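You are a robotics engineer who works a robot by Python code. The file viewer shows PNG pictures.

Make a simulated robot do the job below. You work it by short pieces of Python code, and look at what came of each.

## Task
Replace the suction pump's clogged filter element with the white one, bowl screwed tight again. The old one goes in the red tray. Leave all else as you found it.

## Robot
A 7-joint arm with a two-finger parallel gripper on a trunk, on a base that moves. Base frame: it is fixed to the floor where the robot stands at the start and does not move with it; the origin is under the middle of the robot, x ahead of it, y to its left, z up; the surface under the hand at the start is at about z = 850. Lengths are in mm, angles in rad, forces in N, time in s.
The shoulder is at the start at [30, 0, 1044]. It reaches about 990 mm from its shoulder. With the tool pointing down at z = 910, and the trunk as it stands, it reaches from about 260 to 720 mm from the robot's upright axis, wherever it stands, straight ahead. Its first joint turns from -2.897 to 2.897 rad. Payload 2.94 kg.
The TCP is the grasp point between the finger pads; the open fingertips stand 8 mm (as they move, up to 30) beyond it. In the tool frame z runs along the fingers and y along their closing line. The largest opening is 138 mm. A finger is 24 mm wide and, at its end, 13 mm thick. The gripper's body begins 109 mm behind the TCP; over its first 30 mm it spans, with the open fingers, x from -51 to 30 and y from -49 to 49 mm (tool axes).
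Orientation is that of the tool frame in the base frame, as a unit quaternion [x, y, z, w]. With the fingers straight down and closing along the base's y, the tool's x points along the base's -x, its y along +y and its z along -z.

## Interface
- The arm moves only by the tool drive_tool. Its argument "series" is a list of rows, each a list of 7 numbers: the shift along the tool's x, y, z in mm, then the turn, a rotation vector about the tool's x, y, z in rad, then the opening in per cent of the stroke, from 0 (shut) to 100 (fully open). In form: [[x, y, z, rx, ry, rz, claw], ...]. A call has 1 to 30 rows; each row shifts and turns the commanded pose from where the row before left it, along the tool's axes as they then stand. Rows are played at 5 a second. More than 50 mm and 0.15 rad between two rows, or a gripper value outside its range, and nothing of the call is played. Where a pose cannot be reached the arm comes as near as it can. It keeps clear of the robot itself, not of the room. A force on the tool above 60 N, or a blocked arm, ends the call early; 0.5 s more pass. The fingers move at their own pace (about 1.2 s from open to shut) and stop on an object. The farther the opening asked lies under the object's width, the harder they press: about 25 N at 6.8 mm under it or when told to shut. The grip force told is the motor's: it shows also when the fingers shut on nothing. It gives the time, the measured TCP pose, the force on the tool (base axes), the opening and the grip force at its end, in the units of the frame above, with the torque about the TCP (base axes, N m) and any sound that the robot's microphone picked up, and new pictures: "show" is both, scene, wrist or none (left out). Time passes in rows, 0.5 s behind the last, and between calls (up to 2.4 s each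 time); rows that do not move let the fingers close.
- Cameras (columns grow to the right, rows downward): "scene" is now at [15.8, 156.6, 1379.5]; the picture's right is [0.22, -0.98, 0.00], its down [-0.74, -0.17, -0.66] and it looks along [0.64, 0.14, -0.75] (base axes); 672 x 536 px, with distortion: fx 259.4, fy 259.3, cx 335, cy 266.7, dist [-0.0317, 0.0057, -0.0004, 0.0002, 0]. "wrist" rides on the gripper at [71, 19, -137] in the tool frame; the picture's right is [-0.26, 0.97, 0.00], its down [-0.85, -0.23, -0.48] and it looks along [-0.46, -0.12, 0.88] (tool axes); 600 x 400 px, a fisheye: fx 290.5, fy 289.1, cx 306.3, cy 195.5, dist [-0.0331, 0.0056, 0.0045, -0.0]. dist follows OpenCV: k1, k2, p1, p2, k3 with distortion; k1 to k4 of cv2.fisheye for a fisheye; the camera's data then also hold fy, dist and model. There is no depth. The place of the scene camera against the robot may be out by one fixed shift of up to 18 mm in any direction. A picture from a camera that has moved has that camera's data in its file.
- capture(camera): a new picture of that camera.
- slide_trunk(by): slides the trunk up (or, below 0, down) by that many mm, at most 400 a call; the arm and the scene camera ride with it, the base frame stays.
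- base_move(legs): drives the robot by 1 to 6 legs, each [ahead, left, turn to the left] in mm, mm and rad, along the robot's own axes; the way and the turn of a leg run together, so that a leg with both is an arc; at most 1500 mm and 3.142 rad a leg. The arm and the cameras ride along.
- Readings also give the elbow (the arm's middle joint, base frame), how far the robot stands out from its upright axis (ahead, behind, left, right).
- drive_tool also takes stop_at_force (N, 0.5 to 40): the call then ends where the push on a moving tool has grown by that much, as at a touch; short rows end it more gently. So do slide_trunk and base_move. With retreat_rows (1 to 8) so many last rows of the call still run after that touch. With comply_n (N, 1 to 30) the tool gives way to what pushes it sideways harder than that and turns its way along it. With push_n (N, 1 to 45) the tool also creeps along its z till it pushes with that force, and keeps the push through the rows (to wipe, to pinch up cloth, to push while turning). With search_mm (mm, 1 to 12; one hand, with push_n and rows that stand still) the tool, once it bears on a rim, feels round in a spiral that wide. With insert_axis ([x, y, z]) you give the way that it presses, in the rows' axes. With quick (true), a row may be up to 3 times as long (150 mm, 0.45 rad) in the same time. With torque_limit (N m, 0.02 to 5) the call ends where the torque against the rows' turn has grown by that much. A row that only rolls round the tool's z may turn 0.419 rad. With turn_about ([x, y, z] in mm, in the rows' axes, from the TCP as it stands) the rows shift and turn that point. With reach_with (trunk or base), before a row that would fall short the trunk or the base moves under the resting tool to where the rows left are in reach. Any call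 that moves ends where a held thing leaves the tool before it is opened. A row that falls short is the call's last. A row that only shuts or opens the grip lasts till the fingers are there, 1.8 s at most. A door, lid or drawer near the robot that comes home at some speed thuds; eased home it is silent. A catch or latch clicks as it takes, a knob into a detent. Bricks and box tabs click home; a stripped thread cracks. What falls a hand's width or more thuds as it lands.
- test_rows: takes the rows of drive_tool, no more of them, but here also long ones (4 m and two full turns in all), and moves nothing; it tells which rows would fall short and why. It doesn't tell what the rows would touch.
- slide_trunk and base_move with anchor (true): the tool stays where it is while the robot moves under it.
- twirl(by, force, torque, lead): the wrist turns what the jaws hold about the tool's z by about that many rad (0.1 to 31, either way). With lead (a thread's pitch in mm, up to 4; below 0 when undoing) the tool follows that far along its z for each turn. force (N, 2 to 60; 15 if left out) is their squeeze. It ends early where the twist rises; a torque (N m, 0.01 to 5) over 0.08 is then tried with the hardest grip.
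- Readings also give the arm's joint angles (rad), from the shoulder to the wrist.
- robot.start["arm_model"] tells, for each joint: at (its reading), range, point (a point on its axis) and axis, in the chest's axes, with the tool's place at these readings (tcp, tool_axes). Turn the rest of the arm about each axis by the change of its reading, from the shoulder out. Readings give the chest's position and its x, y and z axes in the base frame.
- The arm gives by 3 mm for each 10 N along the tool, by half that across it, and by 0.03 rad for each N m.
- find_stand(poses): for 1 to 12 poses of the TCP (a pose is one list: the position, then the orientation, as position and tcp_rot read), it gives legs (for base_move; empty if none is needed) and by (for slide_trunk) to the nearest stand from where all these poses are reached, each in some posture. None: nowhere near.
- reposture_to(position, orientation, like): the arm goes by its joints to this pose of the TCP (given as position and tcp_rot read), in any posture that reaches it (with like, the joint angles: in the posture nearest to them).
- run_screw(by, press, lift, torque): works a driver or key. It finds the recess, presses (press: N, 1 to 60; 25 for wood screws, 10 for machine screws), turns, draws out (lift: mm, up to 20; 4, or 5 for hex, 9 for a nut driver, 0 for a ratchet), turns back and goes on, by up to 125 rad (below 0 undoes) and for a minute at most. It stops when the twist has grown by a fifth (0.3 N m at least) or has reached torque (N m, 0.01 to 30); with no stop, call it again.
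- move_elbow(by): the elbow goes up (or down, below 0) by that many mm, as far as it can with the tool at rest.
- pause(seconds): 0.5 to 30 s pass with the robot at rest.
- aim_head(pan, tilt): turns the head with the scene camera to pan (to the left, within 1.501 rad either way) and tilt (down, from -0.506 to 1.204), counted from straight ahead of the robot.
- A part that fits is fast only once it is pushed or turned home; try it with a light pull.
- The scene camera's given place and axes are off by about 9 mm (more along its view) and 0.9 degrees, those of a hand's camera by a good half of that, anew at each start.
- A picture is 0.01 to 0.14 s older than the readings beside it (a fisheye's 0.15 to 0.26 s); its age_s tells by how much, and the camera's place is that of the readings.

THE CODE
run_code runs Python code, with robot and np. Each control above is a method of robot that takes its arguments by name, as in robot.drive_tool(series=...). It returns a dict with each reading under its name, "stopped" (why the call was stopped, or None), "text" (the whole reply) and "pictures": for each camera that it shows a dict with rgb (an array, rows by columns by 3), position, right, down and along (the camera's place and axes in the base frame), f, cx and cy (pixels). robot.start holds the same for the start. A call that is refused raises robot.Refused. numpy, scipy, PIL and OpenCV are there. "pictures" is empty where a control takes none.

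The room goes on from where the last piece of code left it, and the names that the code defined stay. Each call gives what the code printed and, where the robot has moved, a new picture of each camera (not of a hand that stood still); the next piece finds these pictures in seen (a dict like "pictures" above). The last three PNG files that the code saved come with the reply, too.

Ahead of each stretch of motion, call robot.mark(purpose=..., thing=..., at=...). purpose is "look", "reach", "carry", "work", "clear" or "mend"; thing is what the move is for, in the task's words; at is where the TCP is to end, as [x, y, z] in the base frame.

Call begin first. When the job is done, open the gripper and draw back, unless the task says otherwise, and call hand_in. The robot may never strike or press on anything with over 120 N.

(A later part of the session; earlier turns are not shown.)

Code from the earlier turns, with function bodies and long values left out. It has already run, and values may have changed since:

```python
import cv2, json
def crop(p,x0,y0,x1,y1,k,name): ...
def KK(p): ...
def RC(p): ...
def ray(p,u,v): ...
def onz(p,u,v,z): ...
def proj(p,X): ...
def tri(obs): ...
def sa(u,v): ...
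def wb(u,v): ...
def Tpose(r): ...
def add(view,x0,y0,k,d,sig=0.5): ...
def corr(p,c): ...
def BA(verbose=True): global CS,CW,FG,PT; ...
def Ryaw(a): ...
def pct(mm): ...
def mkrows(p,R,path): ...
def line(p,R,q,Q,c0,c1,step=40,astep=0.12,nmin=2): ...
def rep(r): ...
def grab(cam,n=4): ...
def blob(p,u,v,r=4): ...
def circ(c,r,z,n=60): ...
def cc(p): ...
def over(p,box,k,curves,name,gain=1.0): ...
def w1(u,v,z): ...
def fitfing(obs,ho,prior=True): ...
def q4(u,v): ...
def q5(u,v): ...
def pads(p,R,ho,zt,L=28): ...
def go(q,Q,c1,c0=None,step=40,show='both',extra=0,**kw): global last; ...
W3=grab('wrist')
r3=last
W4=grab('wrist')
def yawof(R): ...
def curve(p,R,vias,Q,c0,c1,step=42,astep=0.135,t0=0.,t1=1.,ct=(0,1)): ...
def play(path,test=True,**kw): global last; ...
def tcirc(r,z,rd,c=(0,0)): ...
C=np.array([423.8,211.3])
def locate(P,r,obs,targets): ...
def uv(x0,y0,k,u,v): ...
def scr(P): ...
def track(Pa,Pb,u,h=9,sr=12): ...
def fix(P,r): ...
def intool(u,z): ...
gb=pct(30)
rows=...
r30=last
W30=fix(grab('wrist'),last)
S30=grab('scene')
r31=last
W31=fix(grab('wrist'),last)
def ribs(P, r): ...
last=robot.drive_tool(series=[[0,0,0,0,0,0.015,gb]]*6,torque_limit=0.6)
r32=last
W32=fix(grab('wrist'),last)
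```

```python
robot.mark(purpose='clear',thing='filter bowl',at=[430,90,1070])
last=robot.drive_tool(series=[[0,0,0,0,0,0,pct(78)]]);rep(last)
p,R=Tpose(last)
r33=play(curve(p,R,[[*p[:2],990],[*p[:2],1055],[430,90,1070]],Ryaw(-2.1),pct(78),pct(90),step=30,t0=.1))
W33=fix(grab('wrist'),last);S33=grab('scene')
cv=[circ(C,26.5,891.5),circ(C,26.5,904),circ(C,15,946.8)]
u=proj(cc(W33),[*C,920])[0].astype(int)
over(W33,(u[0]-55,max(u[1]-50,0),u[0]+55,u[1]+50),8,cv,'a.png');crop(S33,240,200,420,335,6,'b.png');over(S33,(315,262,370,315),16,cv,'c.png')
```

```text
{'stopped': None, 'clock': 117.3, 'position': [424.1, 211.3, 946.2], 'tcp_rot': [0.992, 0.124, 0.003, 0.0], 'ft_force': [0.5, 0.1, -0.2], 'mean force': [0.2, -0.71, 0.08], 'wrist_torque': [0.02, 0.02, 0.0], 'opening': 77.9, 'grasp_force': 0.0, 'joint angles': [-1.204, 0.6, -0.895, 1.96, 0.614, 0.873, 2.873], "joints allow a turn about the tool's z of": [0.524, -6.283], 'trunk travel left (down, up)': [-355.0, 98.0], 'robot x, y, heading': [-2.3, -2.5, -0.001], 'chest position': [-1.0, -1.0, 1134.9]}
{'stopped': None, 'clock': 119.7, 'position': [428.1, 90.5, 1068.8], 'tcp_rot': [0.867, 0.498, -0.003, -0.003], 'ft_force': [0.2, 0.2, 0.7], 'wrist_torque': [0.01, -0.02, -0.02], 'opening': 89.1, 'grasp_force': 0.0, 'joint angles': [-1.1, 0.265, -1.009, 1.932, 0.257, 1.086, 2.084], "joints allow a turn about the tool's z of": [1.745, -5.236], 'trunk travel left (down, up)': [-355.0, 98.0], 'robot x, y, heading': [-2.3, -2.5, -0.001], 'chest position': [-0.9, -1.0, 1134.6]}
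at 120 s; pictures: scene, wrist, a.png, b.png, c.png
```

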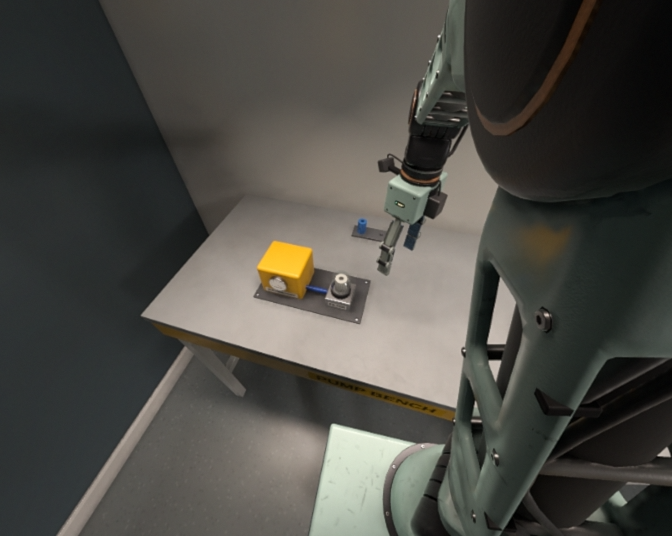

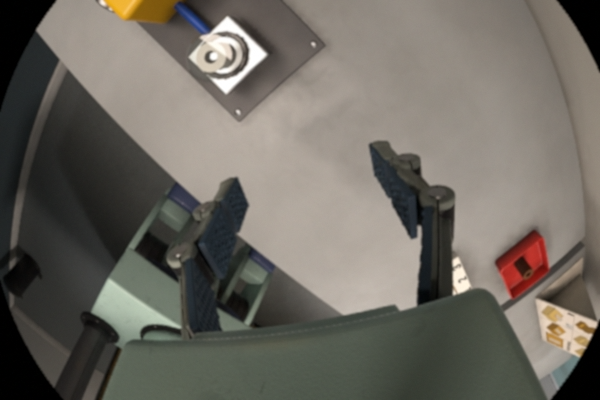

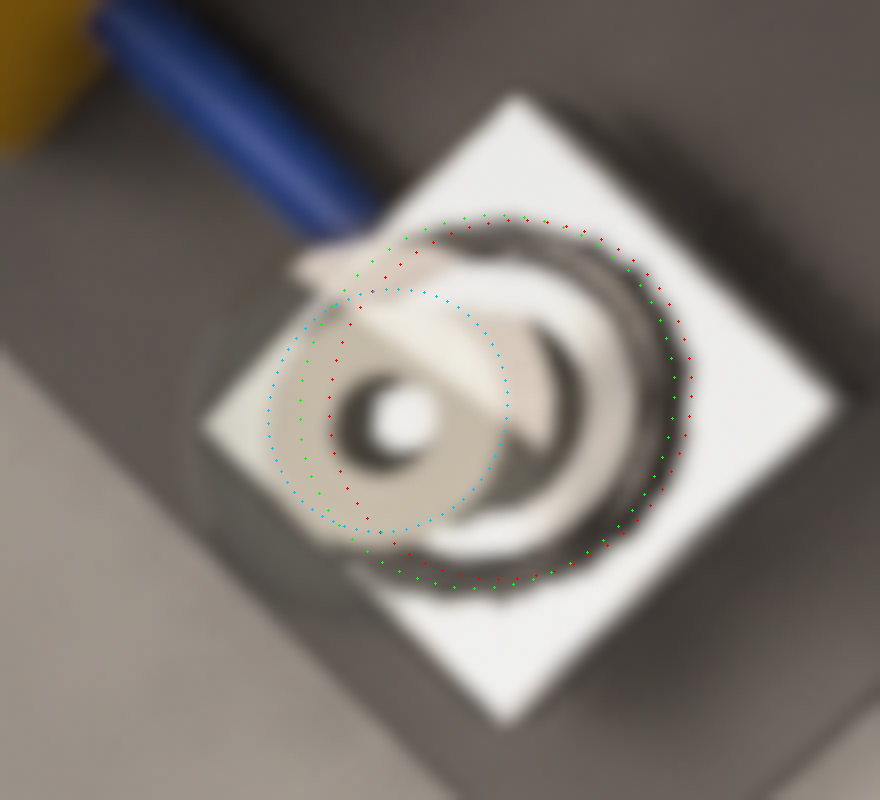

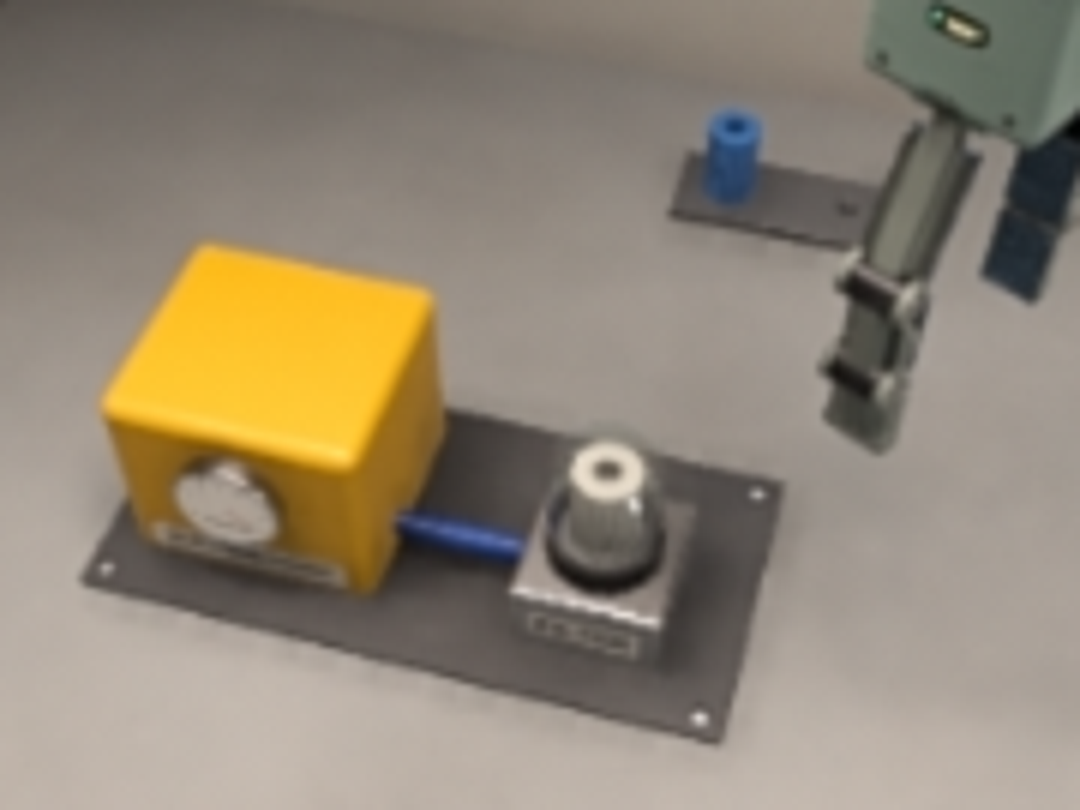

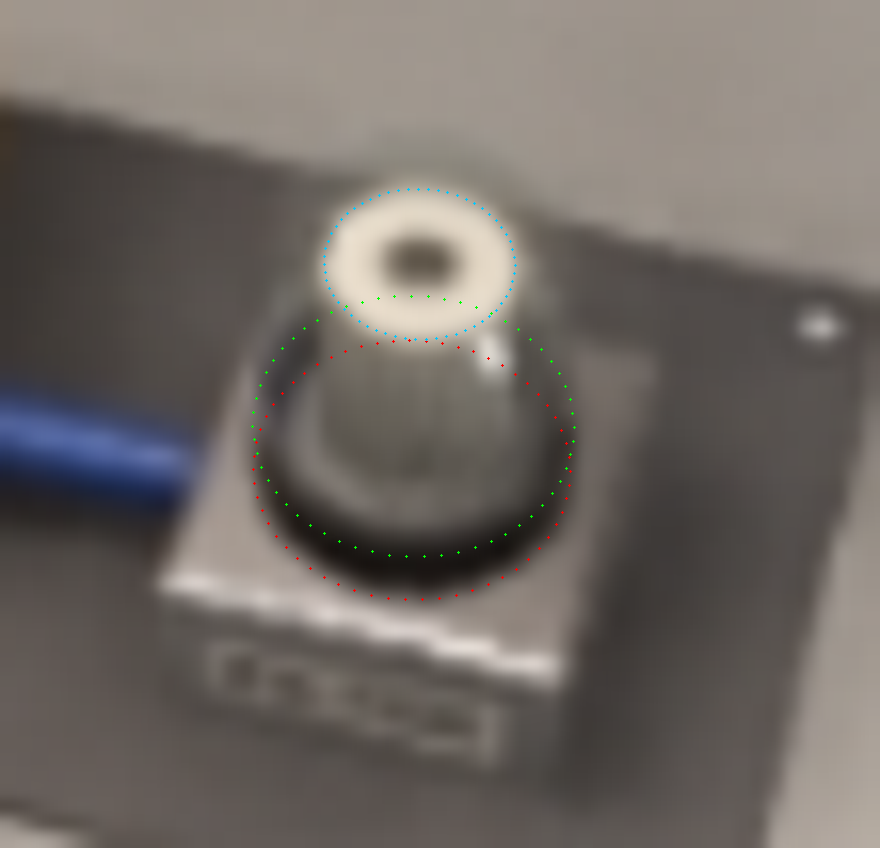

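Request:
hand_in()

```text
Handed in.
```

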